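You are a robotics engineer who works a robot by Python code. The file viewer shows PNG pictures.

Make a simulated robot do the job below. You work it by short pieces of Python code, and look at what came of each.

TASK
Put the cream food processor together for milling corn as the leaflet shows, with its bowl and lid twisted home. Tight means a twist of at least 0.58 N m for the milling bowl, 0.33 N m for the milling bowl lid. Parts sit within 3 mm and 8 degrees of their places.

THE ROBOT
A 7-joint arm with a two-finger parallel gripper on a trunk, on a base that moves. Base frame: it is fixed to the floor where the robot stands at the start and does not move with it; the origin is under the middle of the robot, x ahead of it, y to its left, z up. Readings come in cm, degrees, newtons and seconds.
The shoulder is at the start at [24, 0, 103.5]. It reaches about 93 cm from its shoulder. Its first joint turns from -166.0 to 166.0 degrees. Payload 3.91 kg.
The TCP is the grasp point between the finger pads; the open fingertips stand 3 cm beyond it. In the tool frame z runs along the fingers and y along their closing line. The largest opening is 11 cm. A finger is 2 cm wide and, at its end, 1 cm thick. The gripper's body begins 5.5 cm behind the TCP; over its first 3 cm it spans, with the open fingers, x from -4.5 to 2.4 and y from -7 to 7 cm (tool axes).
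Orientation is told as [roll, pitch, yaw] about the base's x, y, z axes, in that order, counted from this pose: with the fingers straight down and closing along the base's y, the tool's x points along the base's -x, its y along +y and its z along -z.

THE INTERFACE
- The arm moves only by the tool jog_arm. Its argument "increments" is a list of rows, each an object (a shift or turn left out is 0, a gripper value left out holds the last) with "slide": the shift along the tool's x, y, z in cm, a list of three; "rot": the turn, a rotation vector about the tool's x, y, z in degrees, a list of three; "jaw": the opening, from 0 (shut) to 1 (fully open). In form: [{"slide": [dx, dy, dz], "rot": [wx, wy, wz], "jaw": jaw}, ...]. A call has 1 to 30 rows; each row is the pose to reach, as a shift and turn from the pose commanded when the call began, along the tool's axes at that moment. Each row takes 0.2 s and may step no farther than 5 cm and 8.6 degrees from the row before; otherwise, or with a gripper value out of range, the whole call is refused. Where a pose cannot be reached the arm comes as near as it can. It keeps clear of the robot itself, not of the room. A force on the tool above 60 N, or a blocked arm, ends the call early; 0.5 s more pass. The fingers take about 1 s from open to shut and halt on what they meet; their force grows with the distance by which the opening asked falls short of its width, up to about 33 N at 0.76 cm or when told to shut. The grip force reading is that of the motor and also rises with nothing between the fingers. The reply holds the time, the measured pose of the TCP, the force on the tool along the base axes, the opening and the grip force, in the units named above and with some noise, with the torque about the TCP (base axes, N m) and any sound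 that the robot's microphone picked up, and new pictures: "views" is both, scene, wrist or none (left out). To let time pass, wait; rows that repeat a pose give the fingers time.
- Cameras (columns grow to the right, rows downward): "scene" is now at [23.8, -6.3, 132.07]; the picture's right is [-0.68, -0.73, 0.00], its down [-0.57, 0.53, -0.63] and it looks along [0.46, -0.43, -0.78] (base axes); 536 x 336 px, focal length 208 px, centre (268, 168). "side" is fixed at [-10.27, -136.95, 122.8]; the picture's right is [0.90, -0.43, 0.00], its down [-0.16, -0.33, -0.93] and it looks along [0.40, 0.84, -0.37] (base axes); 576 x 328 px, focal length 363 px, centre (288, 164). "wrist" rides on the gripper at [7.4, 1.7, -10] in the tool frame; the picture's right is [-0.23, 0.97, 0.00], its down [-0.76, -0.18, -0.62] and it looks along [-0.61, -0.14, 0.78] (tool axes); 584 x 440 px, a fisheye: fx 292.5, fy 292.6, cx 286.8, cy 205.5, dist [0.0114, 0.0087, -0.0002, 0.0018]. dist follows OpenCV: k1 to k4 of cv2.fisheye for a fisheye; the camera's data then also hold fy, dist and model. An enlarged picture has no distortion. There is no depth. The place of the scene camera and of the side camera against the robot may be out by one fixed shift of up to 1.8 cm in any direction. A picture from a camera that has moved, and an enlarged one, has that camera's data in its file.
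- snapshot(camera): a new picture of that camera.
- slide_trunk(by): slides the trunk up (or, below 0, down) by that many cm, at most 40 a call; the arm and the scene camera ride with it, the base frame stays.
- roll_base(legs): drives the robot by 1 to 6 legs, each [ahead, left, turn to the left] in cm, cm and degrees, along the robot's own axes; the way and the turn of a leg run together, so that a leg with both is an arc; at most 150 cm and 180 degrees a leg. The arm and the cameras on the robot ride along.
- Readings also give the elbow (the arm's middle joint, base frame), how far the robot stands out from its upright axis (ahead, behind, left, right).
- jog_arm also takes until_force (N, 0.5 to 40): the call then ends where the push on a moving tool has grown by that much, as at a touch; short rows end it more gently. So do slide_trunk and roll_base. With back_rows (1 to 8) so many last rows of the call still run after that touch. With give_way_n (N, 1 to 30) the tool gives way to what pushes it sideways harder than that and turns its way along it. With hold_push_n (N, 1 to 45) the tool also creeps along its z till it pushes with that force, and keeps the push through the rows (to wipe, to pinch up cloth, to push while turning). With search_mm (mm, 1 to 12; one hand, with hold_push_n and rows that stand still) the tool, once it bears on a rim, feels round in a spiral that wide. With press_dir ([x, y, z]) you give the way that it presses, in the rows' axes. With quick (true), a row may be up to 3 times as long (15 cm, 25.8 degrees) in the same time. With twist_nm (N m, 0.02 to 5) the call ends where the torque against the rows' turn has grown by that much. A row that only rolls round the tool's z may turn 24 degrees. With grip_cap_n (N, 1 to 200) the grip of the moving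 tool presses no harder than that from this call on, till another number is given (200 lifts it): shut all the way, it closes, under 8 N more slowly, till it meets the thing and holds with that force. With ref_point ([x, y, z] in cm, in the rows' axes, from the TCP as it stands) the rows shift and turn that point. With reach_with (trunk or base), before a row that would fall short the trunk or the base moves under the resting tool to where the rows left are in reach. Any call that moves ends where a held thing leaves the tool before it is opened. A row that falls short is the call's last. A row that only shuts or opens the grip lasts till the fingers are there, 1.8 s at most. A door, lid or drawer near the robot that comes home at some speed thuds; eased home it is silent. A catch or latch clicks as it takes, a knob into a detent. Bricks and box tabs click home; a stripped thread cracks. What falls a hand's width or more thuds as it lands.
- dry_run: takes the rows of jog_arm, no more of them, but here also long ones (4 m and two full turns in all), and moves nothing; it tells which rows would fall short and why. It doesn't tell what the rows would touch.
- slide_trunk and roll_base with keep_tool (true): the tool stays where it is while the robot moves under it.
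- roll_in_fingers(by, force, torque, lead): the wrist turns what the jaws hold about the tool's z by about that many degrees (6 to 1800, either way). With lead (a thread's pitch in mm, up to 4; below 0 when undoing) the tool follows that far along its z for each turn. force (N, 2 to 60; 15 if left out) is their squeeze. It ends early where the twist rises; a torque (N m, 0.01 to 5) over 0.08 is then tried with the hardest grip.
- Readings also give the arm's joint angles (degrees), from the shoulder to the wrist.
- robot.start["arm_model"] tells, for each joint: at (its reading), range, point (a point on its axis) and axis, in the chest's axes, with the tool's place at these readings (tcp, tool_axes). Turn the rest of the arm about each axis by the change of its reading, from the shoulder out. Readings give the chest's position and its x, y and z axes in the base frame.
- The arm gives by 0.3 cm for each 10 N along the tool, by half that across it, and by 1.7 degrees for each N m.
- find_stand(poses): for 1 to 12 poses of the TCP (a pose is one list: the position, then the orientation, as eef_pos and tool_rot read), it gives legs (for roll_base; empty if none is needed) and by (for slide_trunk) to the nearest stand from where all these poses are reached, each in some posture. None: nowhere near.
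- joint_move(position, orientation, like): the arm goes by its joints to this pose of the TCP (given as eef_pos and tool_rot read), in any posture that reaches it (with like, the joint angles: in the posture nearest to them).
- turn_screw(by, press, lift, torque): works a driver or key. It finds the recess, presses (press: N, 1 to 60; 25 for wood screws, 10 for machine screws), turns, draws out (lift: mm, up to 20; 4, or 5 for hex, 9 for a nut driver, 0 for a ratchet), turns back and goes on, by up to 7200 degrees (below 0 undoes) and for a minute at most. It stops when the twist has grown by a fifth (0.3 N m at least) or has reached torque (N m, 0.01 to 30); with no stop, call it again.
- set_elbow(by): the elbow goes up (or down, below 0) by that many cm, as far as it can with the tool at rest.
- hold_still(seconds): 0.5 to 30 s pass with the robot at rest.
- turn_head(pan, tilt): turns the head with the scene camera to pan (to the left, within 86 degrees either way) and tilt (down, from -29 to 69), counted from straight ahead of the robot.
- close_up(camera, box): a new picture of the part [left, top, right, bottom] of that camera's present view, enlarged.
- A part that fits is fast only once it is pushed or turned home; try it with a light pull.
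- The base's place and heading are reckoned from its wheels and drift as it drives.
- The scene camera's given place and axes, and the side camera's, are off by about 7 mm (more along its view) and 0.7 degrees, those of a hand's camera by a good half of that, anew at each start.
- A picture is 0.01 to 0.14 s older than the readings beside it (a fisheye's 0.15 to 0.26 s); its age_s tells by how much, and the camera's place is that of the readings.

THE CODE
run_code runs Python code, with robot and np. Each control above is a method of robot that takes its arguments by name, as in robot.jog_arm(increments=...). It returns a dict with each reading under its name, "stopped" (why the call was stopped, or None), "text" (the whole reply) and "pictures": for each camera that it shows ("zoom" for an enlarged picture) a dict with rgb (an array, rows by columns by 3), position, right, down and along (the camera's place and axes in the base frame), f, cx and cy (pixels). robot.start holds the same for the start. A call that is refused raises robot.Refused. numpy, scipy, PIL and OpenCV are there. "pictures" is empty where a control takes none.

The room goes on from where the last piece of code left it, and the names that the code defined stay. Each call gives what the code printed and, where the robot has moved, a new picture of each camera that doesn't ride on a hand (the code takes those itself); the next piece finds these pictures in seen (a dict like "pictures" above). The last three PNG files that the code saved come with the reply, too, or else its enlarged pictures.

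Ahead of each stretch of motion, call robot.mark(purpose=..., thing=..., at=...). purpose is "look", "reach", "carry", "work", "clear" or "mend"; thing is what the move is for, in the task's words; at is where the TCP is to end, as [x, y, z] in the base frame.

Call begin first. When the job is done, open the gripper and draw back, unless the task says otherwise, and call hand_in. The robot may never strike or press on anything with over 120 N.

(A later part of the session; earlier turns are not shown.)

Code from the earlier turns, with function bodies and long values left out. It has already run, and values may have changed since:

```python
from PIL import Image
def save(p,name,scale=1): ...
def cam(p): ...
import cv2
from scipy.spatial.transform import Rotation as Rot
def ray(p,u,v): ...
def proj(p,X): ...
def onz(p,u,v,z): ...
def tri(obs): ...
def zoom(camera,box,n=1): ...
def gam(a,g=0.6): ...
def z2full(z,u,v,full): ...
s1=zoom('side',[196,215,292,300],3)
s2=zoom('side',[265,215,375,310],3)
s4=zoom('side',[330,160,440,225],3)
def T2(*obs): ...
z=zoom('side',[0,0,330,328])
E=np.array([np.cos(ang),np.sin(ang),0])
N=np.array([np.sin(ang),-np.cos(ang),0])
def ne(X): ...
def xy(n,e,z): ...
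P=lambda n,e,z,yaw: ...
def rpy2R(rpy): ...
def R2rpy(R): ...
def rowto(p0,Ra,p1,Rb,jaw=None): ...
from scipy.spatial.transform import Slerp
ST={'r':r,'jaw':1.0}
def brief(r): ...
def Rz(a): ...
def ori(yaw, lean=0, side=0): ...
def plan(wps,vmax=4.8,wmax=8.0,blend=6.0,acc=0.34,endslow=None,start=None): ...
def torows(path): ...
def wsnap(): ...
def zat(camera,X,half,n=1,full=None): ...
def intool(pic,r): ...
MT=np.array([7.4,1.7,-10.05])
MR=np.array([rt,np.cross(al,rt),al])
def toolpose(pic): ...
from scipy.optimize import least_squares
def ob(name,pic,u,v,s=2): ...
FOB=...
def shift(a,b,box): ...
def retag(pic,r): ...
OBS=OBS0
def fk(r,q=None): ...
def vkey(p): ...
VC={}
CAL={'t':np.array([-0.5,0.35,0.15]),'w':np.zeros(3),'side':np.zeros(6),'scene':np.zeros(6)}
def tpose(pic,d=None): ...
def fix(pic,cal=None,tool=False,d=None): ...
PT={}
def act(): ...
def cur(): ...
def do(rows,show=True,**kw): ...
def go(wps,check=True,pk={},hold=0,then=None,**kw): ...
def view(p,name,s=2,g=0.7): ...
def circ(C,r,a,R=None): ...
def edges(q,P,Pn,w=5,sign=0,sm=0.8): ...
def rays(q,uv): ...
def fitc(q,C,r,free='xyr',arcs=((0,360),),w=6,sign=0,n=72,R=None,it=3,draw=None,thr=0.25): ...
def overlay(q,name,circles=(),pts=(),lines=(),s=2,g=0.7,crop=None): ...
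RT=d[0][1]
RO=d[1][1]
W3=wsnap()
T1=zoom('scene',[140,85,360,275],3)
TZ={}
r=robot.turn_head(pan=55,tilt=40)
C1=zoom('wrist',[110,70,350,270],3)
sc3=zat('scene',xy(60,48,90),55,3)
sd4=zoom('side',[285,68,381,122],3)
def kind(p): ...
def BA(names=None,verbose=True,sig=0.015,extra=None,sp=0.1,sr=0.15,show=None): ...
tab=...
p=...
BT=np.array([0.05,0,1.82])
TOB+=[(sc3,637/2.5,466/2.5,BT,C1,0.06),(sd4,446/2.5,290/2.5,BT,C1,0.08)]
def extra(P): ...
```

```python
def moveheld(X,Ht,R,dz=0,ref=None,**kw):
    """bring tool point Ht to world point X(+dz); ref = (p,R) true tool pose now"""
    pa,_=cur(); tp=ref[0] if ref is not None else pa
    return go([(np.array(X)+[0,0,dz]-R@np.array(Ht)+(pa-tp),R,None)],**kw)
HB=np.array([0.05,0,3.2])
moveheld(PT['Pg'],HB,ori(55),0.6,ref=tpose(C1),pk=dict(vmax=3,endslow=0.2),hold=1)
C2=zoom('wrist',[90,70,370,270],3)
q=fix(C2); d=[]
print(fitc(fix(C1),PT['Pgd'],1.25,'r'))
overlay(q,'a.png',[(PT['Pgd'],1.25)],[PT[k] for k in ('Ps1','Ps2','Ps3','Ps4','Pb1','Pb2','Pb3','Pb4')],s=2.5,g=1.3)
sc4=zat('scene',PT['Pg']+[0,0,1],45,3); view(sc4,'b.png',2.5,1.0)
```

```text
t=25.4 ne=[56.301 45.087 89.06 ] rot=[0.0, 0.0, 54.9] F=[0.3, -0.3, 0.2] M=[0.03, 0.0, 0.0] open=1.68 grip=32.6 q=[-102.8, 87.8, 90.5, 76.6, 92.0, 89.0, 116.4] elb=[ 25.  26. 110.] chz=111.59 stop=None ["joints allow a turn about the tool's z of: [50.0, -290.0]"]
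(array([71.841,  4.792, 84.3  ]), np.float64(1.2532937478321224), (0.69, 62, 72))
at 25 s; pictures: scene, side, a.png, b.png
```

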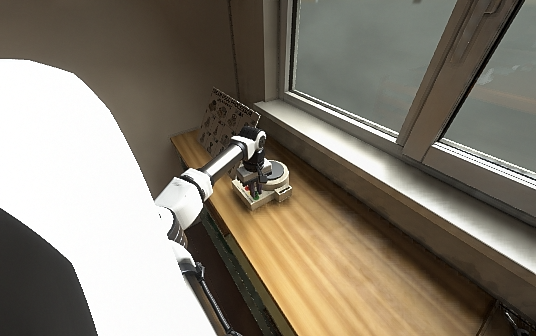

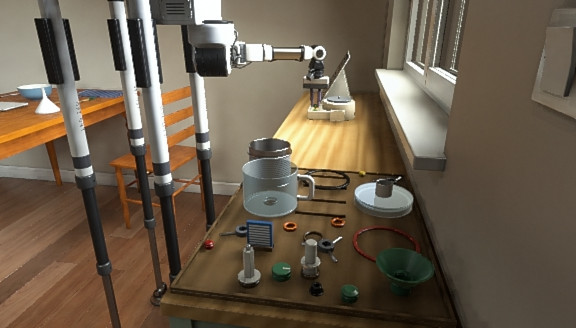

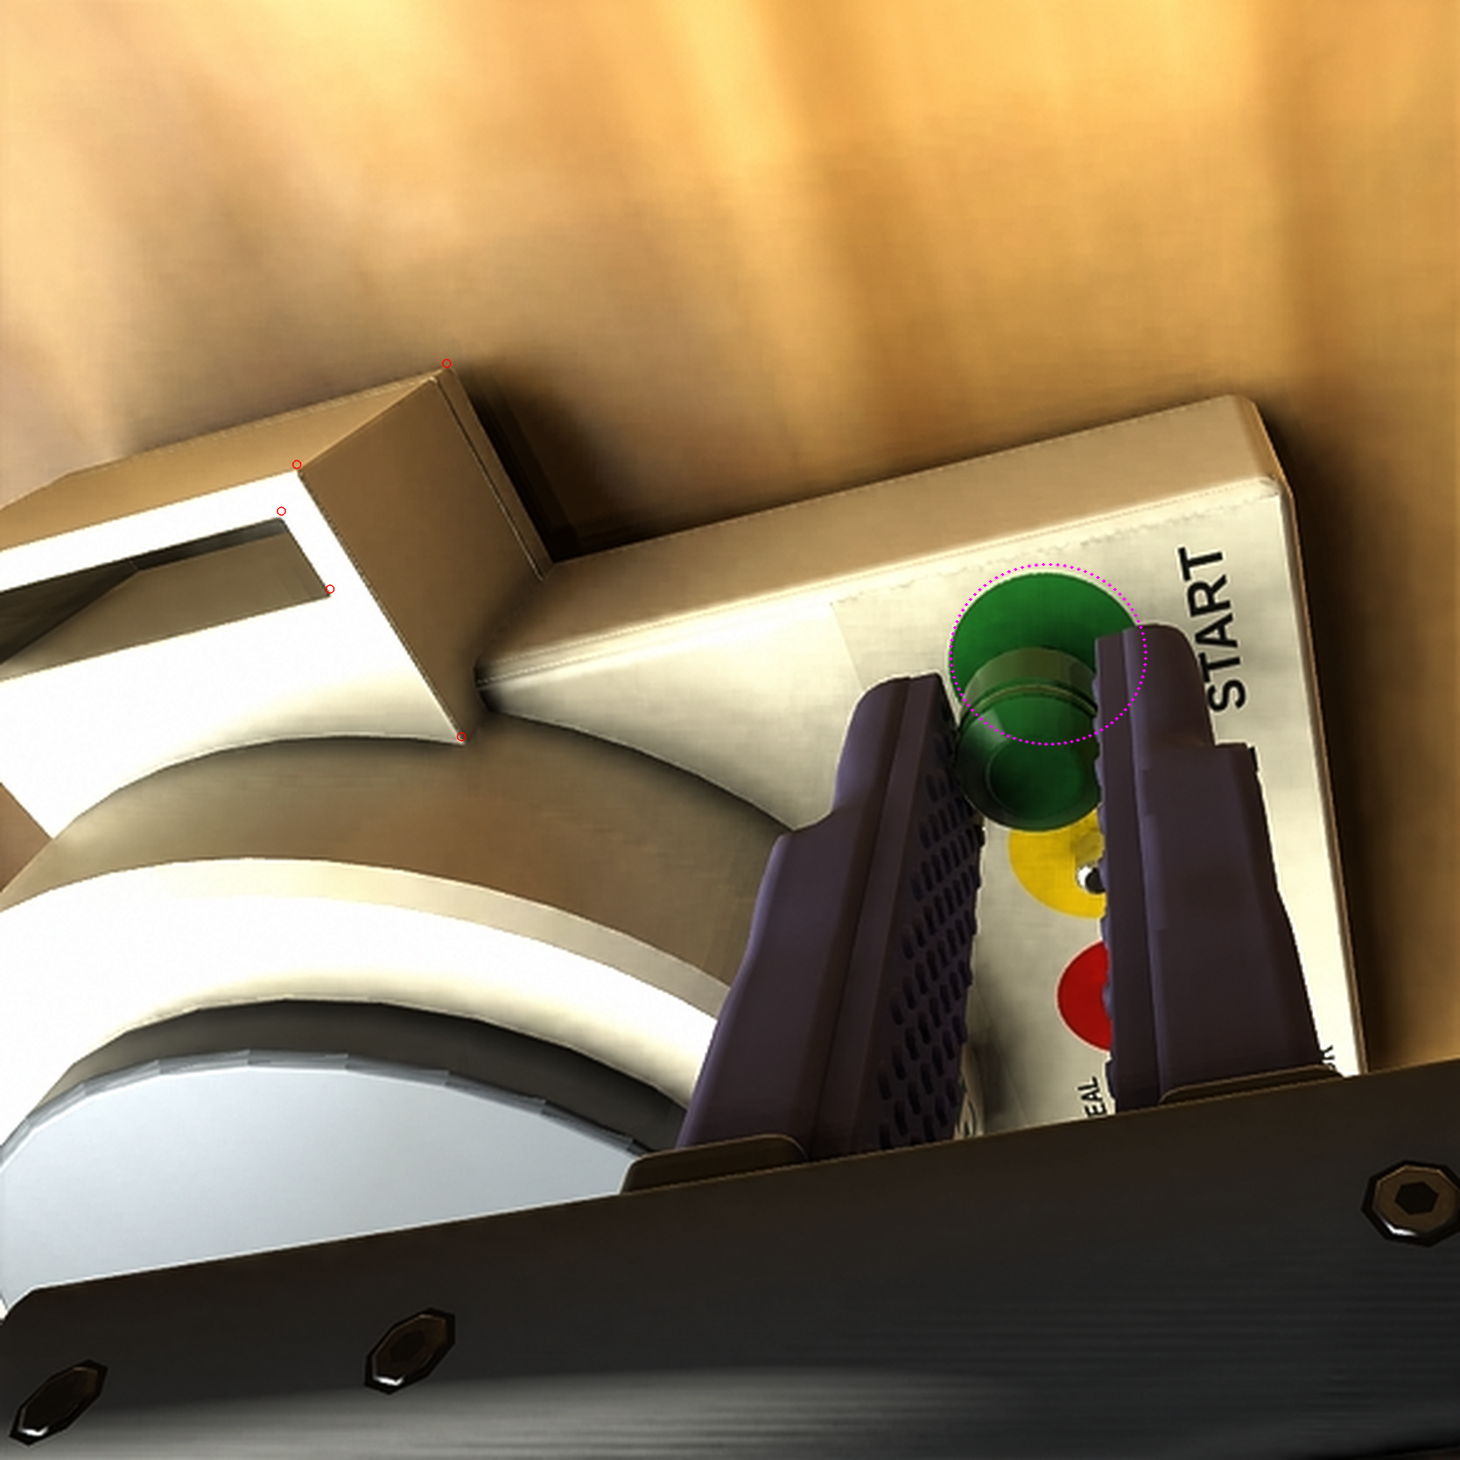

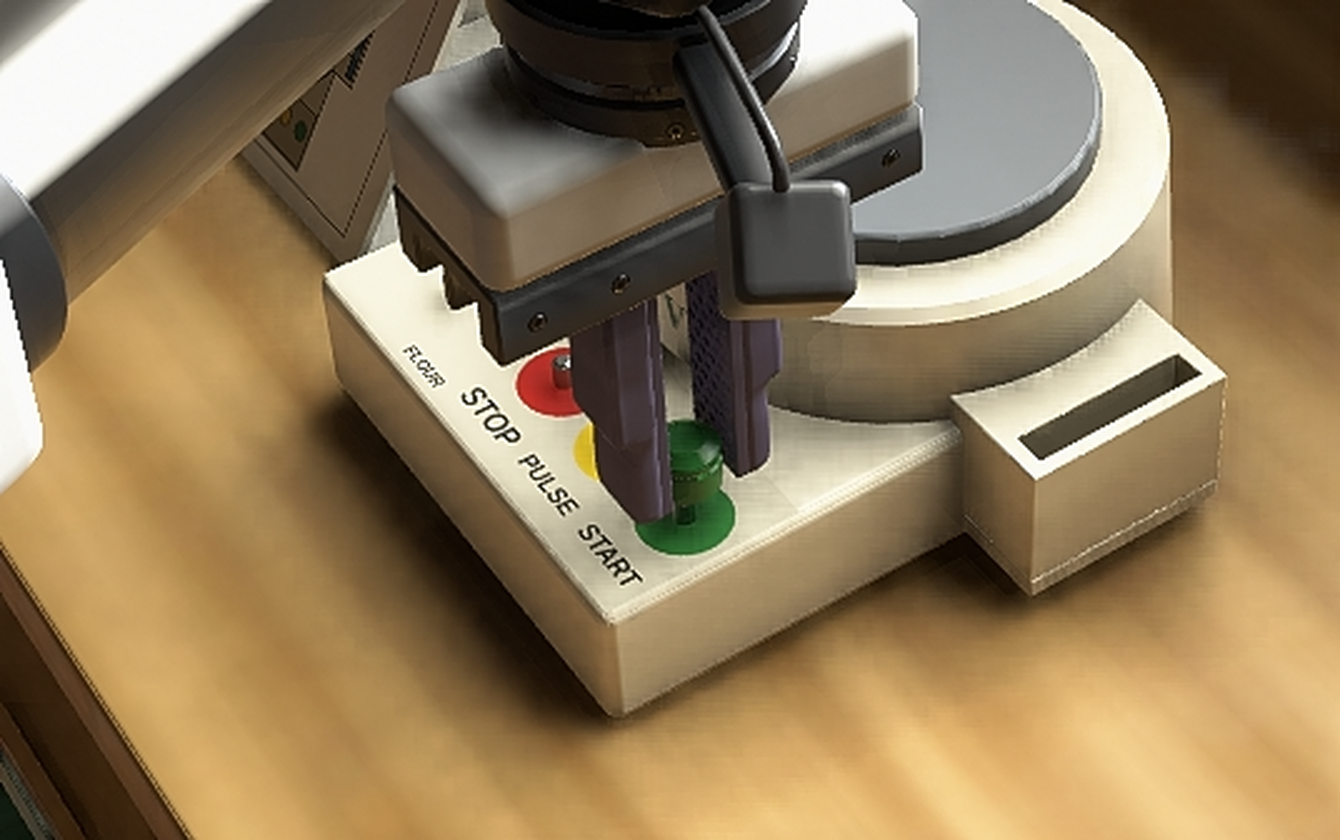

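```python
for n,a in dict(Pb1=(297,470),Ps1=(281,518),Ps2=(331,596),Pb3=(464,743),Pb4=(447,368)).items(): ob(n,C2,*a,2.5)
q=fix(C2); c,rr,st_=fitc(q,PT['Pgd']+xy(0,0.1,0),1.253,'xy',arcs=((-170,0),),w=5); print(ne(c),st_)
u,v=proj(q,c)[0]; ob('Pgd',C2,u,v,1)
q=fix(C1); c,rr,st_=fitc(q,PT['Pgd'],1.25,'xyr',w=4); print(ne(c),rr,st_); u,v=proj(q,c)[0]; OBS['Pgd'][0]=(C1,u,v); RD=rr
TOB+=[(sc4,693/2.5,437/2.5,BT,C2,0.06)]
BA(extra=extra,show='P')
# circles of the drum in both wrist views
def fitc2(qs,C,r,arcs,free='xyzr',w=6,sign=0):
    x=np.array([*C,r],float); idx=['xyzr'.index(c) for c in free]
    for k in range(3):
        L=[]
        for q,(a0,a1) in zip(qs,arcs):
            a=np.radians(np.linspace(a0,a1,60)); uv,s=edges(q,circ(x[:3],x[3],a),circ(x[:3],x[3]*1.05,a),w if k==0 else 3,sign); L.append((q,rays(q,uv[s>0])))
        def res(y):
            z=x.copy(); z[idx]=y; o=[]
            for q,D in L:
                t=(z[2]-q['position'][2])/D[:,2]; o+=list((np.linalg.norm(q['position']+D*t[:,None]-z[:3],axis=1)-z[3])/t*q['f'])
            return o
        s=least_squares(res,x[idx],loss='cauchy',f_scale=0.7); x[idx]=s.x
    return x[:3],x[3],round(float(np.median(np.abs(s.fun))),2)
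for nm,a,b in [('chamfer in',(500,672),(250,896)),('chamfer out',(500,643),(250,858)),('plate bottom',(490,765),(310,999)),('plate top',(490,796),(260,1051))]:
    o=[]
    for zz in (88,88.5,89,89.5):
        o.append([np.linalg.norm((onz(fix(p),u/2.5,v/2.5,zz)-PT['Ps'])[:2]).round(2) for p,(u,v) in ((C1,a),(C2,b))])
    print(nm,np.array(o).tolist())
```

```text
[56.152 45.238 84.3  ] (0.01, 30, 30)
[56.112 45.171 84.3  ] 1.2528732201435813 (0.0, 72, 72)
cal [-0.395  0.268  0.012 -0.149 -0.078 -0.158  0.965  0.089  2.972] sd [0.057 0.055 0.072 0.181 0.194 0.131 0.015 0.02  0.046] 
 {'side': array([ 1.843, -0.755, -0.316, -0.169, -0.326, -0.417]), 'scene': array([-0.01 , -0.909, -0.898,  0.544, -1.098,  0.201]), 'scene2': array([ 0.867,  0.862, -0.844,  0.558,  0.278,  0.045])} rms 0.5531854880764625
view [ 62. -64. 106.] [ 0.207 -0.02   0.034 -0.006 -0.108 -0.064]
view [ 64. -64.  99.] [-0.067  0.012  0.047  0.039  0.068 -0.032]
view [ 64. -64.  99.] [-0.092  0.011 -0.068  0.014  0.018  0.   ]
view [ 54.  36. 107.] [ 0.017  0.024  0.007 -0.002  0.066  0.019]
view [55. 38. 99.] [-0.027 -0.023 -0.01   0.042 -0.005  0.005]
Pg [56.125 45.213 85.045] [0.084 0.082 0.113] [0.01, 0.0, 0.01]
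Pgd [56.13  45.216 84.278] [0.084 0.083 0.114] [0.0, 0.04, 0.03, 0.02]
Ps [66.499 51.03  89.889] [0.143 0.091 0.131] [0.02, 0.03, 0.03]
Pb1 [63.51  40.671 85.066] [0.087 0.081 0.102] [0.01, 0.03, 0.01, 0.02]
Pb2 [69.657 40.754 85.065] [0.101 0.09  0.103] [0.02, 0.02, 0.04]
Ps1 [63.996 41.094 85.066] [0.089 0.081 0.103] [0.01, 0.02, 0.01]
Ps2 [63.996 42.039 85.066] [0.09  0.081 0.103] [0.02, 0.02, 0.0]
Ps3 [69.166 42.101 85.065] [0.103 0.089 0.103] [0.02, 0.02]
Ps4 [69.205 41.146 85.066] [0.102 0.089 0.103] [0.02, 0.02]
Pb3 [63.515 44.169 85.063] [0.092 0.081 0.103] [0.02, 0.06, 0.03, 0.03]
Pb4 [63.523 40.672 80.8  ] [0.089 0.084 0.117] [0.02, 0.02, 0.05, 0.01]
Py [56.113 48.109 85.046] [0.103 0.098 0.113] [0.0, 0.0]
Pr [56.109 50.976 85.047] [0.111 0.108 0.113] [0.0, 0.0]
Pd [55.39  55.389 85.066] [0.157 0.15  0.156] [0.02, 0.02]
Pyd [56.109 48.11  84.276] [0.103 0.098 0.115] [0.03, 0.03]
Prd [56.104 50.978 84.277] [0.111 0.108 0.115] [0.02, 0.02]
chamfer in [[7.09, 7.12], [7.37, 7.51], [7.65, 7.91], [7.93, 8.33]]
chamfer out [[7.54, 7.63], [7.81, 8.0], [8.08, 8.39], [8.35, 8.8]]
plate bottom [[5.57, 5.61], [5.87, 6.08], [6.17, 6.56], [6.49, 7.06]]
plate top [[5.04, 4.83], [5.34, 5.26], [5.66, 5.73], [5.99, 6.23]]
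at 25 s; pictures: none, as the robot has not moved
```

```python
qs=[fix(C1),fix(C2)]
AX=PT['Ps'].copy()
for nm,zz,rr,sg in [('chamfer in',87.9,7.02,-1),('plate bottom',87.9,5.5,1),('plate top',88.8,5.5,-1)]:
    c,r_,m=fitc2(qs,[AX[0],AX[1],zz],rr,[(-175,-60),(-155,-85)],w=5,sign=sg); print(nm,ne(c),r_,m)
def seg(a,b,n=14,m=0.12): 
    t=np.linspace(m,1-m,n)[:,None]; return PT[a]*(1-t)+PT[b]*t
def mk_line(a,b,n=14):
    P=seg(a,b,n); d=PT[b]-PT[a]; nn=np.cross(d,[0,0,1.]); return (P,P+0.05*nn/np.linalg.norm(nn),0)
def mk_circ(C,r,a0=0,a1=360,n=40,sign=0):
    a=np.radians(np.linspace(a0,a1,n)); return (circ(C,r,a),circ(C,r*1.03,a),sign)
MODEL={'b12':mk_line('Pb1','Pb2',20),'b13':mk_line('Pb1','Pb3'),'s14':mk_line('Ps1','Ps4',20),'s23':mk_line('Ps2','Ps3',20),'s12':mk_line('Ps1','Ps2',6),'s34':mk_line('Ps3','Ps4',6),
       'dg':mk_circ(PT['Pgd'],RD),'dy':mk_circ(PT['Pyd'],RD),'dr':mk_circ(PT['Prd'],RD)}
def hidden(Xw,tp,tR,op,held=None):
    Xt=(Xw-tp)@tR; o=MT+CAL['t']; t=np.linspace(0.2,1,90)[None,:,None]; Q=o+(Xt[:,None,:]-o)*t
    x,y,z=Q[...,0],np.abs(Q[...,1]),Q[...,2]
    h=(np.abs(x)<1.2)&(y>op/2-0.15)&(y<op/2+np.where(z<0.6,1.85,1.35))&(z<3.2)
    h|=(x<2.55)&(x>-4.6)&(y<7.1)&(z<-5.3)
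    for c in (held or []): h|=(np.hypot(x-c[0],Q[...,1]-c[1])<c[2]+0.15)&(z>c[3]-0.1)&(z<c[4]+0.1)
    return h.any(1)
def locate(pics,keys=None,held=None,model=None,name=None,w0=9,store=True):
    """tool pose from the edges of the processor; pics: zooms of one instant"""
    model=model or MODEL; pics=pics if isinstance(pics,list) else [pics]; d=np.zeros(6); op=ST['r']['opening']
    for it,w in enumerate((w0,4,2.5)):
        L=[]
        for pic in pics:
            q=fix(pic,d=d); tp,tR=tpose(pic,d)
            for k in (keys or model):
                P,Pn,sg=model[k]; uv,s=edges(q,P,Pn,w,sg); m=(s>0.12)&~hidden(P,tp,tR,op,held)
                u0=proj(q,P); tg=np.gradient(u0,axis=0); n2=np.stack([tg[:,1],-tg[:,0]],1); n2/=np.linalg.norm(n2,axis=1)[:,None]
                if m.any(): L.append((pic,P[m],uv[m],n2[m],k))
        def res(x):
            Q={id(p):fix(p,d=x) for p in pics}
            return np.concatenate([((proj(Q[id(p)],P)-uv)*n2).sum(1) for p,P,uv,n2,k in L]+[x/np.array([0.15]*3+[0.15]*3)*1.5])
        s=least_squares(res,d,loss='cauchy',f_scale=[3,1,0.7][it]); d=s.x
    f=np.abs(s.fun[:-6]); print('locate d',d,'med',np.median(f).round(2),'inl',int((f<1).sum()),len(f),[l[4] for l in L])
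    if store: VC[vkey(pics[0])]=d
    if name:
        q=fix(pics[0],d=d); overlay(q,name,[(np.zeros(3),0.01,None,l[2]) for l in L if l[0] is pics[0]],lines=[l[1] for l in L if l[0] is pics[0]],g=1.2,s=1.5)
    return tpose(pics[0],d)
print('BA pose',ne(tpose(C2)[0]))
tp,tR=locate(C2,held=[(0.05,0,0.9,1.8,3.2)],store=False)
print(ne(tp),R2rpy(tR),'offset',ne(PT['Pg']-(tp+tR@HB)))
tp,tR=tpose(C2); print('offset BA',ne(PT['Pg']-(tp+tR@HB)))
GH2=zoom('wrist',[240,115,320,195],3); q=fix(GH2,tool=True); d=[]
print(fitc(q,[0.05,0,1.82],RT,'xyr',w=5,draw=d),fitc(q,[0.05,0,2.07],RO,'xyr',w=5,arcs=((-60,60),(130,230)),draw=d),fitc(q,[0.05,0,3.2],RO,'z',w=6,arcs=((-45,45),),draw=d))
overlay(q,'a.png',d,s=1.2)
```

```text
chamfer in [66.586 51.278 87.845] 7.263011621804137 0.26
plate bottom [66.58  51.313 87.835] 5.7427745850887675 0.28
plate top [66.546 50.976 88.675] 5.360880231604565 0.58
BA pose [56.23  45.176 88.927]
locate d [-0.003 -0.014 -0.055 -0.029  0.009 -0.014] med 0.25 inl 99 99 ['b12', 'b13', 's14', 's23', 's12', 'dg', 'dy', 'dr']
[56.245 45.198 88.882] [ 0.017  0.128 54.906] offset [-0.119  0.073 -0.637]
offset BA [-0.103  0.09  -0.682]
(array([0.042, 0.036, 1.82 ]), np.float64(0.5273874388112624), (0.76, 41, 72)) (array([0.058, 0.001, 2.07 ]), np.float64(0.896312045736909), (0.61, 26, 42)) (array([0.05 , 0.   , 3.235]), np.float64(0.8792825259101865), (0.39, 13, 18))
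at 25 s; pictures: a.png
```

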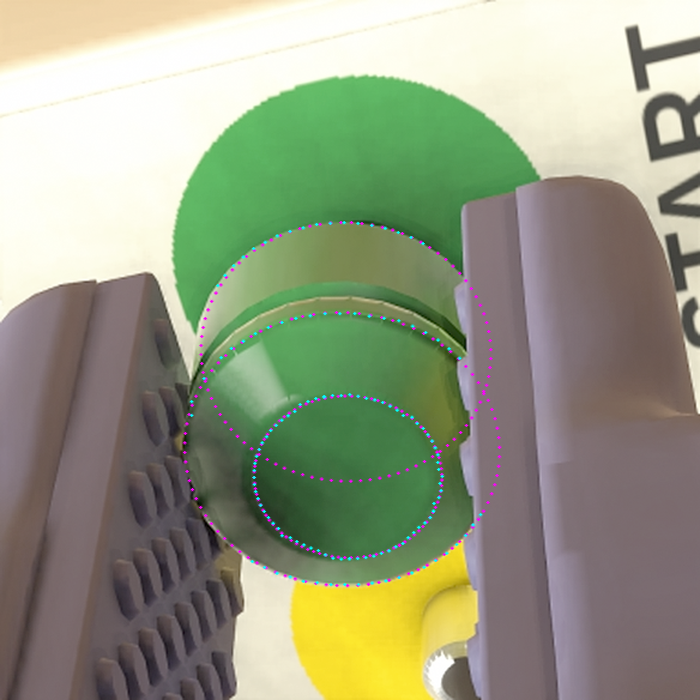

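```python
def insert(off,depth,force=6,step=0.25,Rb=None,lead=2,**kw):
    """off: world lateral correction; then straight down by depth"""
    p,R=cur(); Rb=R if Rb is None else Rb; n=int(np.ceil(depth/step)); rows=[]
    sl=Slerp([0,1],Rot.from_matrix(np.array([R,Rb])))
    for i in range(1,n+1):
        f=min(1,i/lead); rows.append(rowto(p,R,p+np.array([off[0]*f,off[1]*f,-depth*i/n]),sl(f).as_matrix()))
    r=do(rows,until_force=force,**kw); p1,_=cur(); print('went',ne(p1-p)); return r
robot.mark(purpose='carry',thing='green button',at=list(xy(56.12,45.26,87.5)))
insert(xy(-0.11,0.08,0),1.7,force=8,step=0.2)
C3=zoom('wrist',[90,70,370,270],2)
tp,tR=locate(C3,held=[(0.05,0,0.9,1.8,3.2)]); print('bottom rel deck',ne(tp+tR@HB-PT['Pgd']))
sc=zat('scene',PT['Pg'],45,2); view(sc,'a.png',1.6,1.0)
```

```text
t=27.4 ne=[56.169 45.275 87.52 ] rot=[0.0, 0.0, 54.9] F=[-1.4, 0.2, 6.3] M=[-0.03, 0.0, -0.03] open=1.68 grip=32.5 q=[-102.8, 86.8, 91.4, 76.2, 92.8, 87.8, 116.7] elb=[ 25.  26. 110.] chz=111.61 stop=None ["joints allow a turn about the tool's z of: [50.0, -290.0]"]
went [-0.141  0.163 -1.452]
locate d [ 0.016 -0.093 -0.054 -0.032  0.015 -0.053] med 0.26 inl 73 73 ['b12', 'b13', 's14', 's23', 's12', 'dg', 'dy', 'dr']
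bottom rel deck [ 0.014  0.024 -0.022]
at 27 s; pictures: scene, side, a.png
```

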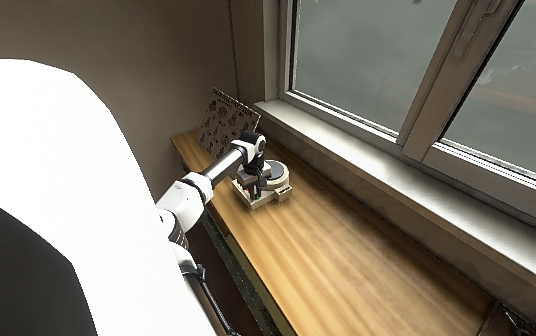

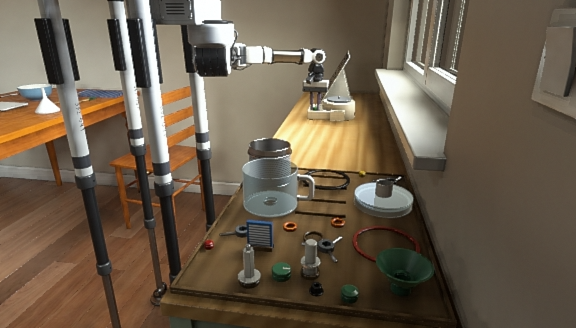

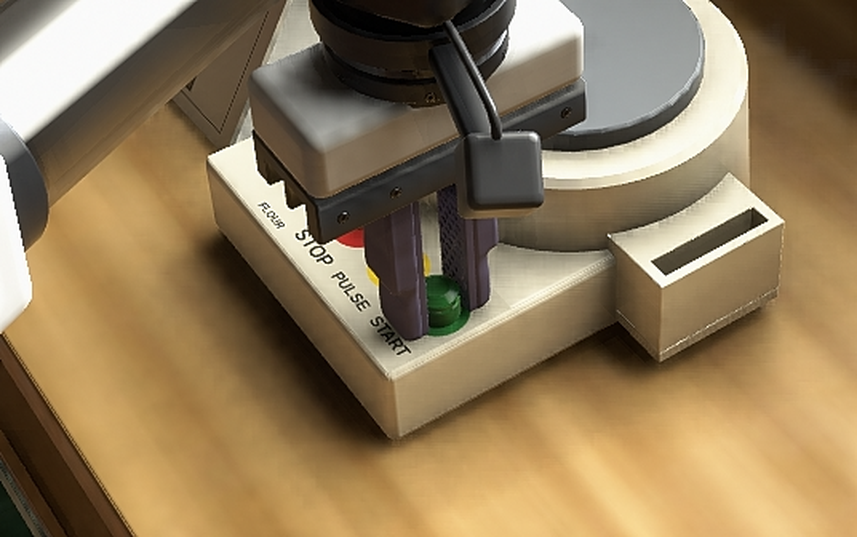

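```python
robot.mark(purpose='work',thing='green button',at=list(xy(56.15,45.27,87.45)))
r=do([{'slide':[0,0,0.2]},{'slide':[0,0,0.4]},{'slide':[0,0,0.4]}])
r=do([{'slide':[0,0,-0.3]},{'slide':[0,0,-0.6]},{'slide':[0,0,-0.75]},{'slide':[0,0,-0.75]},{'slide':[0,0,-0.75]}])
C3=zoom('wrist',[90,70,370,270],2)
tp,tR=locate(C3,held=[(0.05,0,0.9,1.8,3.2)]); print('bottom rel deck',ne(tp+tR@HB-PT['Pgd']))
GH2=zoom('wrist',[240,115,320,195],3); q=fix(GH2,tool=True); d=[]
print(fitc(q,[0.05,0,2.07],RO,'xyr',w=8,arcs=((-60,60),(130,230)),draw=d))
overlay(q,'a.png',d,s=1)
```

```text
t=28.1 ne=[56.175 45.267 87.52 ] rot=[0.0, -0.1, 55.0] F=[-1.5, -1.2, 14.4] M=[0.0, 0.11, 0.04] open=1.68 grip=33.0 q=[-102.7, 86.8, 91.5, 76.1, 92.8, 87.7, 116.7] elb=[ 26.  26. 110.] chz=111.69 stop=None ["joints allow a turn about the tool's z of: [50.0, -290.0]", 'heard: snap']
t=29.2 ne=[56.274 45.3   87.63 ] rot=[0.0, 0.0, 55.0] F=[0.6, -0.8, 0.9] M=[-0.04, 0.0, 0.01] open=1.68 grip=33.0 q=[-102.8, 86.9, 91.4, 76.3, 92.7, 87.8, 116.6] elb=[ 25.  26. 109.] chz=111.61 stop=None ['mean force: [0.5, -0.38, 1.54]', "joints allow a turn about the tool's z of: [50.0, -290.0]"]
locate d [ 0.046 -0.097 -0.076 -0.045  0.017 -0.031] med 0.26 inl 76 76 ['b12', 'b13', 's14', 's23', 's12', 'dg', 'dy', 'dr']
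bottom rel deck [0.038 0.036 0.023]
(array([0.037, 0.   , 2.07 ]), np.float64(0.8741367056830841), (0.51, 29, 40))
at 29 s; pictures: scene, side, a.png
```

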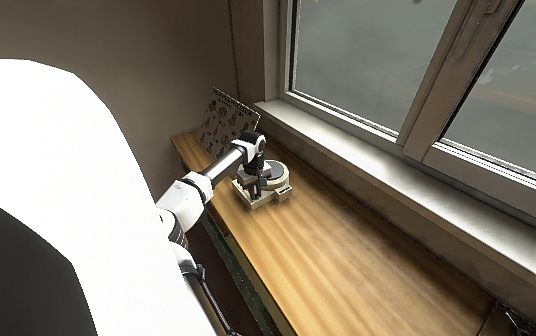

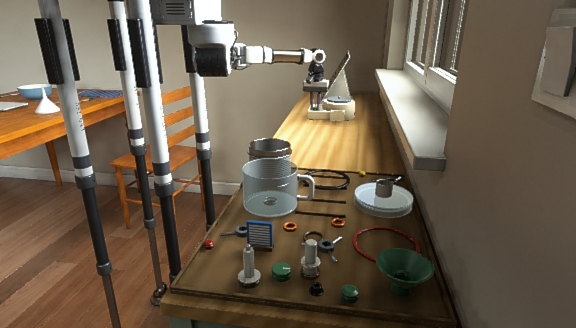

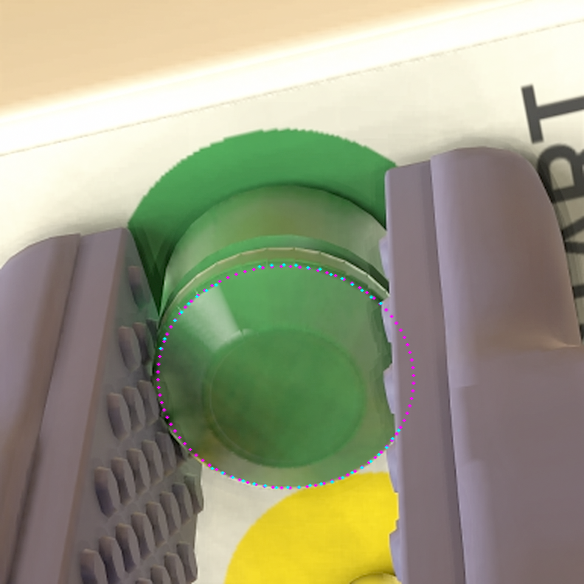

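```python
def t2(*o): 
    X,e=tri([(fix(p),u/s,v/s) for p,u,v,s in o]); return X,e
MAP={}
for n,o in dict(sill=[(T1,497,95,2.5),(z,828,316,2)],yellow=[(T1,304,505,2.5),(s4,347,125,2)],red=[(T1,984,385,2.5),(s1,305,203,2)],b1=[(T1,884,399,2.5),(s1,565,103,2)],b3=[(T1,293,416,2.5),(s4,637,197,2)],
   dial=[(T1,870,248,2.5),(s1,864,412,2)],sp1=[(T1,761,367,2.5),(s2,370,70,2)],sp2=[(T1,644,327,2.5),(s2,698,45,2)],chute=[(T1,436,304,2.5),(s4,573,228,2)],fl=[(T1,850,276,2.5),(s1,795,58,2)],fr=[(T1,903,310,2.5),(s1,600,42,2)],tray=[(T1,197,436,2.5),(s4,785,150,2)]).items():
    X,e=t2(*o); MAP[n]=X; print(n,ne(X),e)
print('sill edge',ne(onz(fix(T1),0,380/2.5,MAP['sill'][2])),'tray edge',ne(onz(fix(T1),560/2.5,835/2.5,81.5)))
def ortho(q,z,n0,n1,e0,e1,res=0.05):
    """top view: columns run along -e, rows along -n (as seen by one who faces the counter)"""
    ee,nn=np.meshgrid(np.arange(e1,e0,-res),np.arange(n1,n0,-res)); X=nn.ravel()[:,None]*N+ee.ravel()[:,None]*E+[0,0,z]
    uv=proj(q,X).astype(np.float32)-0.5
    return cv2.remap(q['rgb'],uv[:,0].reshape(nn.shape),uv[:,1].reshape(nn.shape),cv2.INTER_CUBIC)
def grid(im,n0,n1,e0,e1,res,step=5):
    im=im.copy()
    for e in np.arange(np.ceil(e0/step)*step,e1,step):
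        c=int((e1-e)/res); im[::4,min(c,im.shape[1]-1)]=(0,255,255); cv2.putText(im,'%g'%e,(c+2,12),0,0.4,(255,255,0))
    for n in np.arange(np.ceil(n0/step)*step,n1,step):
        c=int((n1-n)/res); im[min(c,im.shape[0]-1),::4]=(0,255,255); cv2.putText(im,'%g'%n,(2,c-2),0,0.4,(255,255,0))
    return im
im=ortho(fix(T1),81.5,40,92,-78,-12,0.06); Image.fromarray(grid(gam(im,0.7),40,92,-78,-12,0.06)).save('a.png')
```

```text
sill [ 85.014 -47.871  97.55 ] [0.03, 0.03]
yellow [ 76.646 -19.617  82.037] [0.05, 0.05]
red [ 46.598 -60.809  82.257] [0.03, 0.03]
b1 [ 51.595 -54.728  82.047] [0.03, 0.03]
b3 [ 84.342 -23.208  82.015] [0.04, 0.04]
dial [ 62.239 -66.708  82.499] [0.07, 0.07]
sp1 [ 61.015 -51.004  81.614] [0.06, 0.06]
sp2 [ 71.015 -47.666  81.647] [0.01, 0.01]
chute [ 81.338 -35.893  86.554] [0.01, 0.01]
fl [ 59.021 -59.317  86.932] [0.01, 0.01]
fr [ 53.952 -59.271  86.791] [0.12, 0.12]
tray [ 88.983 -17.307  81.233] [0.09, 0.09]
sill edge [ 84.608 -11.459  97.55 ] tray edge [ 46.605 -18.087  81.5  ]
at 29 s; pictures: a.png
```

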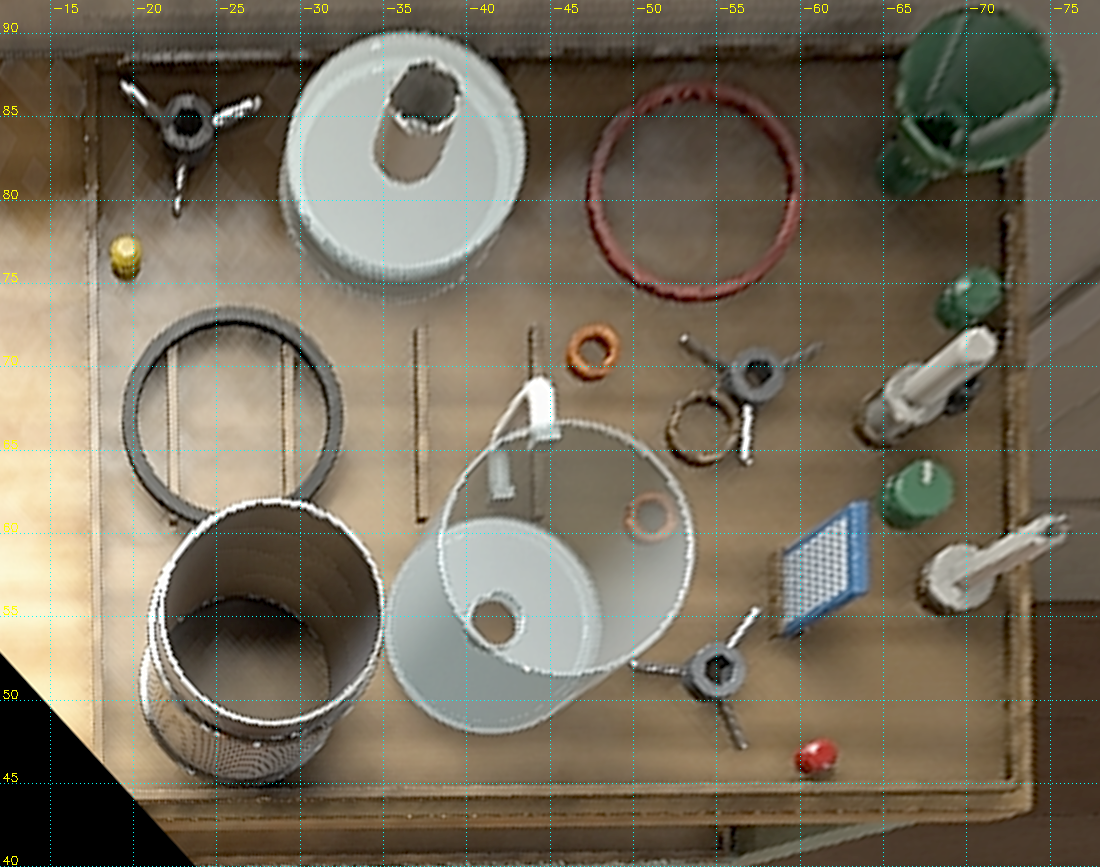

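```python
def release(op,up=0,R=None):
    p,Rc=cur(); return do([{'jaw':op/11.}],show=False)
robot.mark(purpose='clear',thing='green button',at=list(xy(56.2,45.3,95)))
release(3.0)
p,R=cur()
robot.mark(purpose='reach',thing='yellow button',at=list(xy(76.65,-19.6,84)))
go([(p+[0,0,11],R,None),(xy(75.5,-17,97),ori(55),3.2),(xy(76.2,-19.6,90),ori(55),3.2)],hold=1)
Y1=zat('wrist',MAP['yellow'],50,2); q=fix(Y1); d=[]
c,rr,s=fitc(q,[*MAP['yellow'][:2],81.95],RO,'xy',w=22,it=4,draw=d); print(ne(c),s, fitc(q,c,RO,'xyz'))
overlay(q,'a.png',d,s=1)
save(wsnap(),'b.png',1.3)
sc=zat('scene',PT['Pg'],45,2); view(sc,'c.png',1.2,1.0)
```

```text
t=34.4 ne=[ 76.251 -19.721  90.15 ] rot=[0.2, 0.0, 55.2] F=[-0.5, -0.3, -0.3] M=[0.0, -0.01, 0.01] open=3.2 grip=0.0 q=[-42.3, 94.2, 94.1, 109.7, 87.3, 84.8, 22.9] elb=[ 59.  12. 114.] chz=111.6 stop=None ["joints allow a turn about the tool's z of: [140.0, -190.0]"]
[ 76.535 -19.677  81.95 ] (0.53, 51, 72) (array([ 51.365, -60.051,  82.081]), np.float64(0.8792825259101865), (0.39, 63, 72))
at 34 s; pictures: scene, side, a.png, b.png, c.png
```

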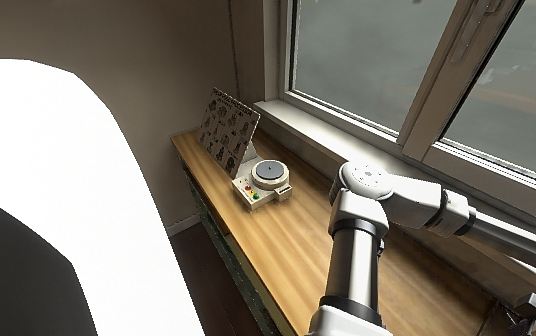

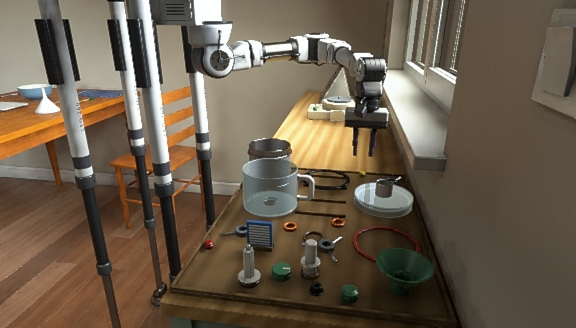

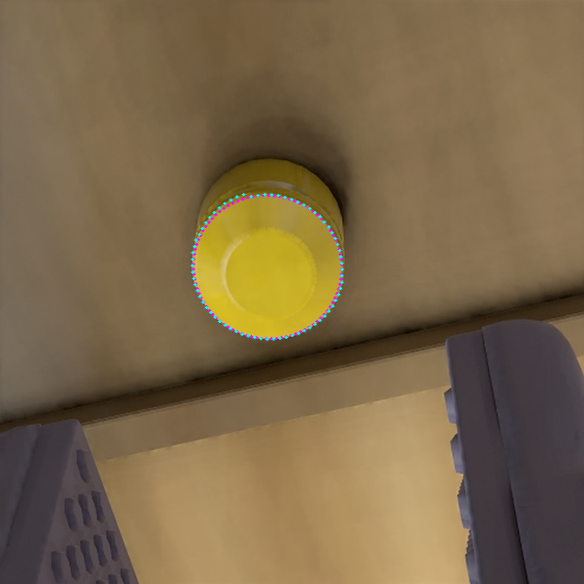

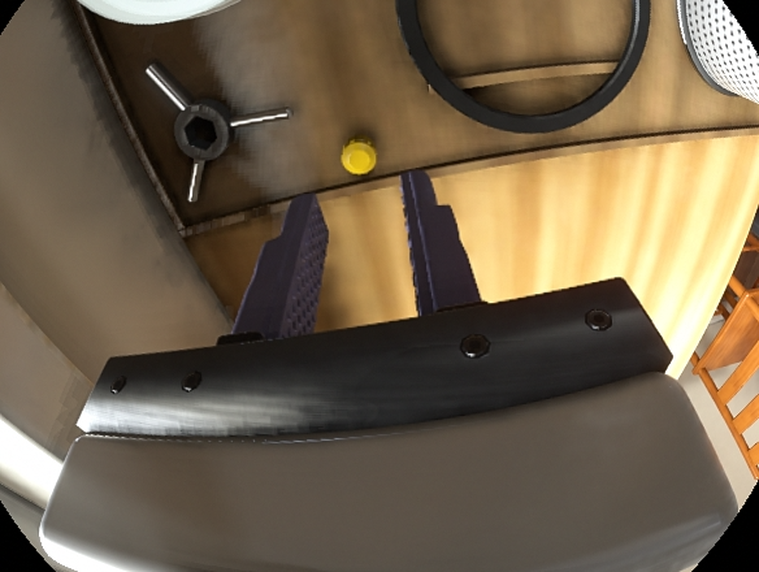

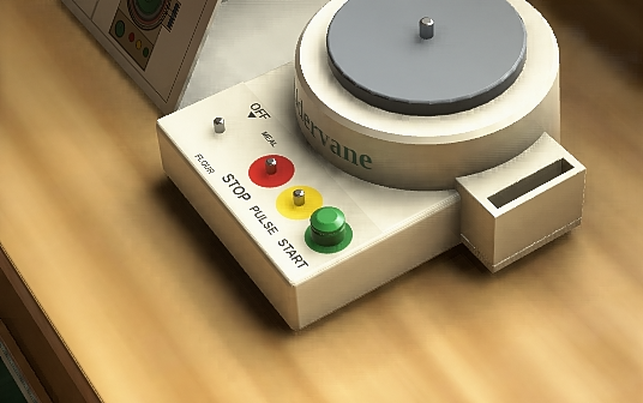

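```python
ZB3=zat('wrist',MAP['b3'],75,2); ZRK=zoom('wrist',[290,0,520,120],2)
def grab(X,R,pic,op=None,close=0,vmax=2.5,**kw):
    pa,_=cur(); tp,_=tpose(pic)
    return go([(np.array(X)+(pa-tp),R,op)],pk=dict(vmax=vmax),then=close,**kw)
def held_button(z0=2.07,R_=None,name=None):
    R_=R_ or RO
    pic=zoom('wrist',[235,110,325,200],3); q=fix(pic,tool=True); d=[]
    c,_,s=fitc(q,[0.05,0,z0],R_,'xy',w=16,it=4,arcs=((-60,60),(130,230)),draw=d)
    c2,_,s2=fitc(q,c,R_,'xyz',w=4,arcs=((-60,60),(130,230)))
    b,_,s3=fitc(q,c+[0,0,1.15],R_,'z',w=6,arcs=((-45,45),),draw=d)
    print('held',c,s,'size-based',c2,s2,'bottom',b,s3)
    if name: overlay(q,name,d,s=1)
    return c,c2,b
grab([c[0],c[1],84.1],ori(55),Y1)
print('z of edge in tool', act()[0][2]-82.0)
hb=held_button(name='a.png')
```

```text
t=36.5 ne=[ 76.48  -19.402  83.98 ] rot=[0.2, -0.1, 55.1] F=[0.2, -0.6, -1.0] M=[0.0, 0.04, 0.02] open=1.7 grip=32.7 q=[-41.7, 89.9, 100.4, 108.0, 93.2, 80.3, 23.4] elb=[ 59.  12. 111.] chz=111.6 stop=None ["joints allow a turn about the tool's z of: [140.0, -200.0]"]
z of edge in tool 1.9857814677946664
held [ 0.094 -0.012  2.07 ] (0.55, 29, 42) size-based [0.186 0.009 1.926] (0.3, 31, 42) bottom [ 0.094 -0.012  3.295] (0.61, 12, 18)
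at 37 s; pictures: scene, side, a.png
```

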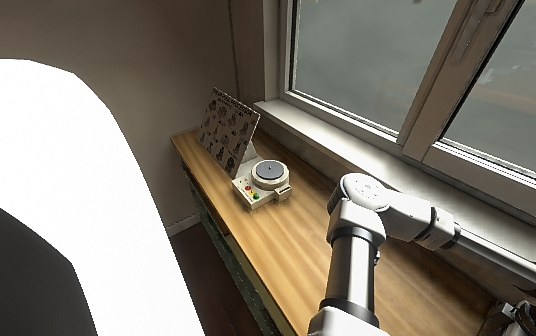

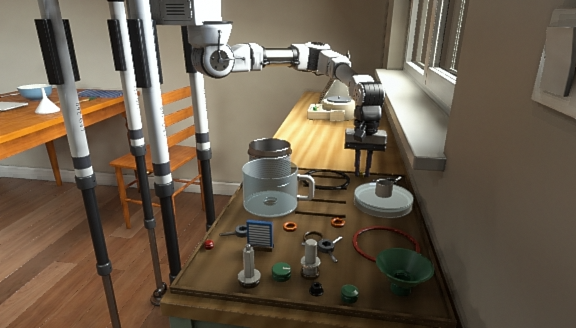

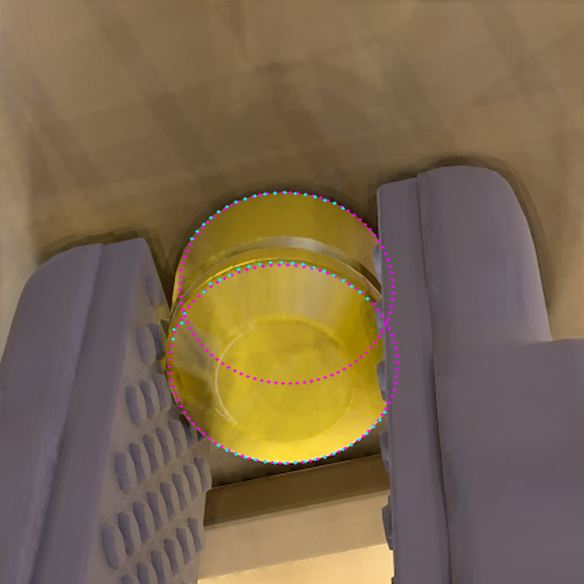

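```python
HB=np.array([0.13,0,3.2])
robot.mark(purpose='carry',thing='yellow button',at=list(xy(56.1,48.2,87.5)))
p,R=cur(); Rt=ori(55); T=PT['Py']+[0,0,1.0]-Rt@HB
go([(p+xy(-1,0,11),R,None),(T+[0,0,8],Rt,None),(T,Rt,None)],pk=dict(blend=5,endslow=0.22),hold=1)
MODEL['chin']=mk_circ(xy(66.58,51.29,87.85),7.27,-200,-50,50,-1)
C4=zoom('wrist',[90,70,370,270],2)
tp,tR=locate(C4,keys=['b12','b13','s14','s23','s12','s34','dg','dy','dr'],held=[(0.1,0,0.9,1.8,3.2)],name='a.png'); off=PT['Py']-(tp+tR@HB); print(ne(tp),R2rpy(tR),'offset',ne(off))
```

```text
t=41.3 ne=[56.17  48.169 89.28 ] rot=[0.2, -0.1, 55.1] F=[0.0, 1.5, 0.4] M=[-0.02, 0.01, -0.01] open=1.7 grip=33.4 q=[-100.0, 89.8, 92.2, 68.6, 89.6, 88.0, 121.4] elb=[ 27.  26. 111.] chz=111.27 stop=None ["joints allow a turn about the tool's z of: [50.0, -290.0]"]
locate d [-0.037  0.073 -0.148 -0.288 -0.007 -0.206] med 0.24 inl 88 97 ['b12', 'b13', 's14', 's23', 's12', 'dg', 'dy', 'dr']
[56.084 48.132 89.159] [-0.044  0.222 54.948] offset [ 0.026  0.12  -0.914]
at 41 s; pictures: scene, side, a.png
```

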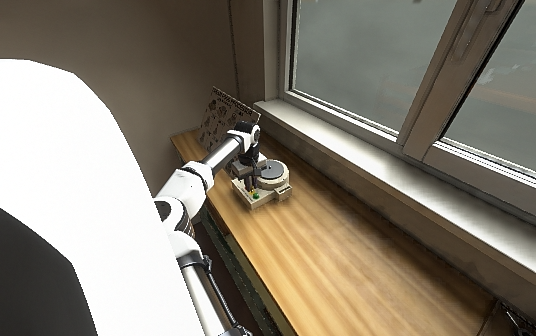

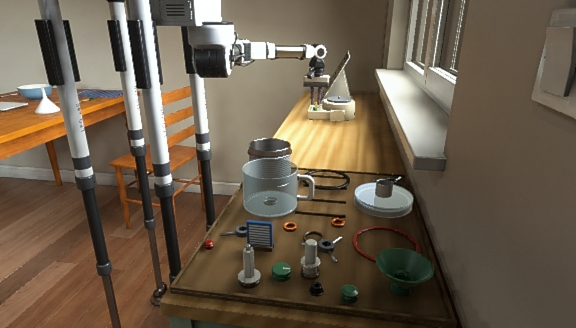

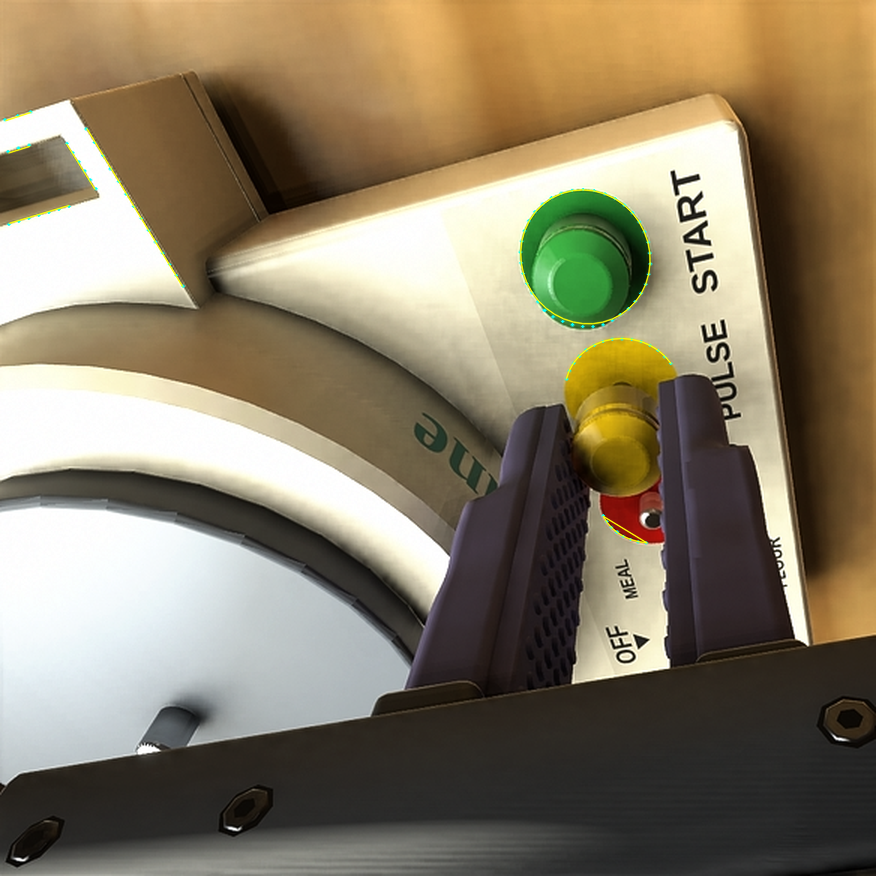

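```python
insert(off,2.5,force=15,step=0.25)
C5=zoom('wrist',[90,70,370,270],2)
tp,tR=locate(C5,keys=['b12','b13','s14','s23','s12','s34','dg','dy','dr'],held=[(0.1,0,0.9,1.8,3.2)]); print('bottom rel deck',ne(tp+tR@HB-PT['Pyd']))
Image.fromarray(C5['rgb']).crop((280,150,584,450)).save('a.png')
```

```text
t=44.2 ne=[56.183 48.324 87.57 ] rot=[0.1, -0.2, 55.1] F=[0.6, -0.4, 3.8] M=[-0.03, -0.02, 0.0] open=1.7 grip=33.2 q=[-99.6, 88.5, 93.1, 67.9, 90.4, 86.6, 121.7] elb=[ 28.  26. 110.] chz=111.26 stop=stopped in row 10: the force on the tool changed by as much as was asked; the commanded pose now lies on the row's line, as far along as the tool got ["joints allow a turn about the tool's z of: [50.0, -290.0]", 'heard: snap', "stopped in row 10: the force on the tool changed by as much as was asked; the commanded pose now lies on the row's line, as far along as the tool got"]
went [ 0.057  0.133 -1.743]
locate d [-0.037  0.059 -0.087 -0.277 -0.014 -0.044] med 0.23 inl 62 74 ['b13', 's12', 'dg', 'dy', 'dr']
bottom rel deck [ 0.001  0.032 -0.044]
at 44 s; pictures: scene, side, a.png
```

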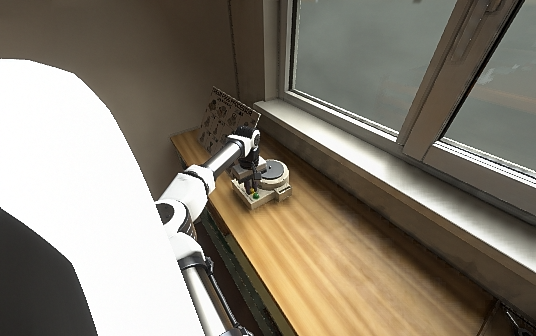

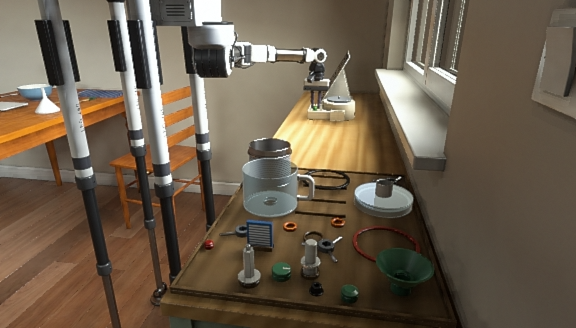

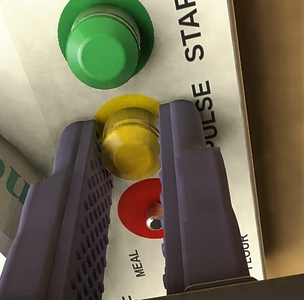

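```python
robot.mark(purpose='clear',thing='yellow button',at=list(xy(56.2,48.3,96)))
release(2.5)
p,R=cur()
robot.mark(purpose='reach',thing='red button',at=list(xy(46.6,-60.8,84)))
go([(p+[0,0,10],R,None),(xy(62,-10,99),ori(10),3.2),(xy(48,-56,98),ori(-35),3.2),(xy(46.3,-60.8,91),ori(-35),3.2)],pk=dict(vmax=4.95,acc=0.45),hold=1)
def find(X,z,r,half=50,w=22,name='a.png',arcs=((0,360),),free='xy',n=2):
    pic=zat('wrist',X,half,n); q=fix(pic); d=[]
    c,rr,s=fitc(q,[X[0],X[1],z],r,free,w=w,it=4,draw=d,arcs=arcs); c2,_,s2=fitc(q,c,r,'xyz',arcs=arcs,w=3); print('found',ne(c),round(rr,3),s,'size-based',ne(c2),s2)
    if name: overlay(q,name,d,s=1)
    return c,pic
c,RB1=find(MAP['red'],82.0,RO)
ZB1=zat('wrist',MAP['b1'],75,2); ZF1=zat('wrist',(MAP['fl']+MAP['fr'])/2-[0,0,2],60,2)
save(wsnap(),'b.png',1.3)
```

```text
t=51.0 ne=[ 46.368 -60.763  91.04 ] rot=[0.1, -0.2, -35.1] F=[-0.5, -0.7, 0.2] M=[0.0, 0.02, -0.02] open=3.23 grip=0.1 q=[25.6, 100.7, 99.6, 95.9, 80.3, 79.7, 60.4] elb=[ 61. -28. 118.] chz=111.27 stop=None ["joints allow a turn about the tool's z of: [110.0, -240.0]"]
found [ 46.494 -60.897  82.   ] 0.879 (0.61, 52, 72) size-based [ 46.531 -60.905  81.905] (0.41, 56, 72)
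at 51 s; pictures: scene, side, a.png, b.png
```

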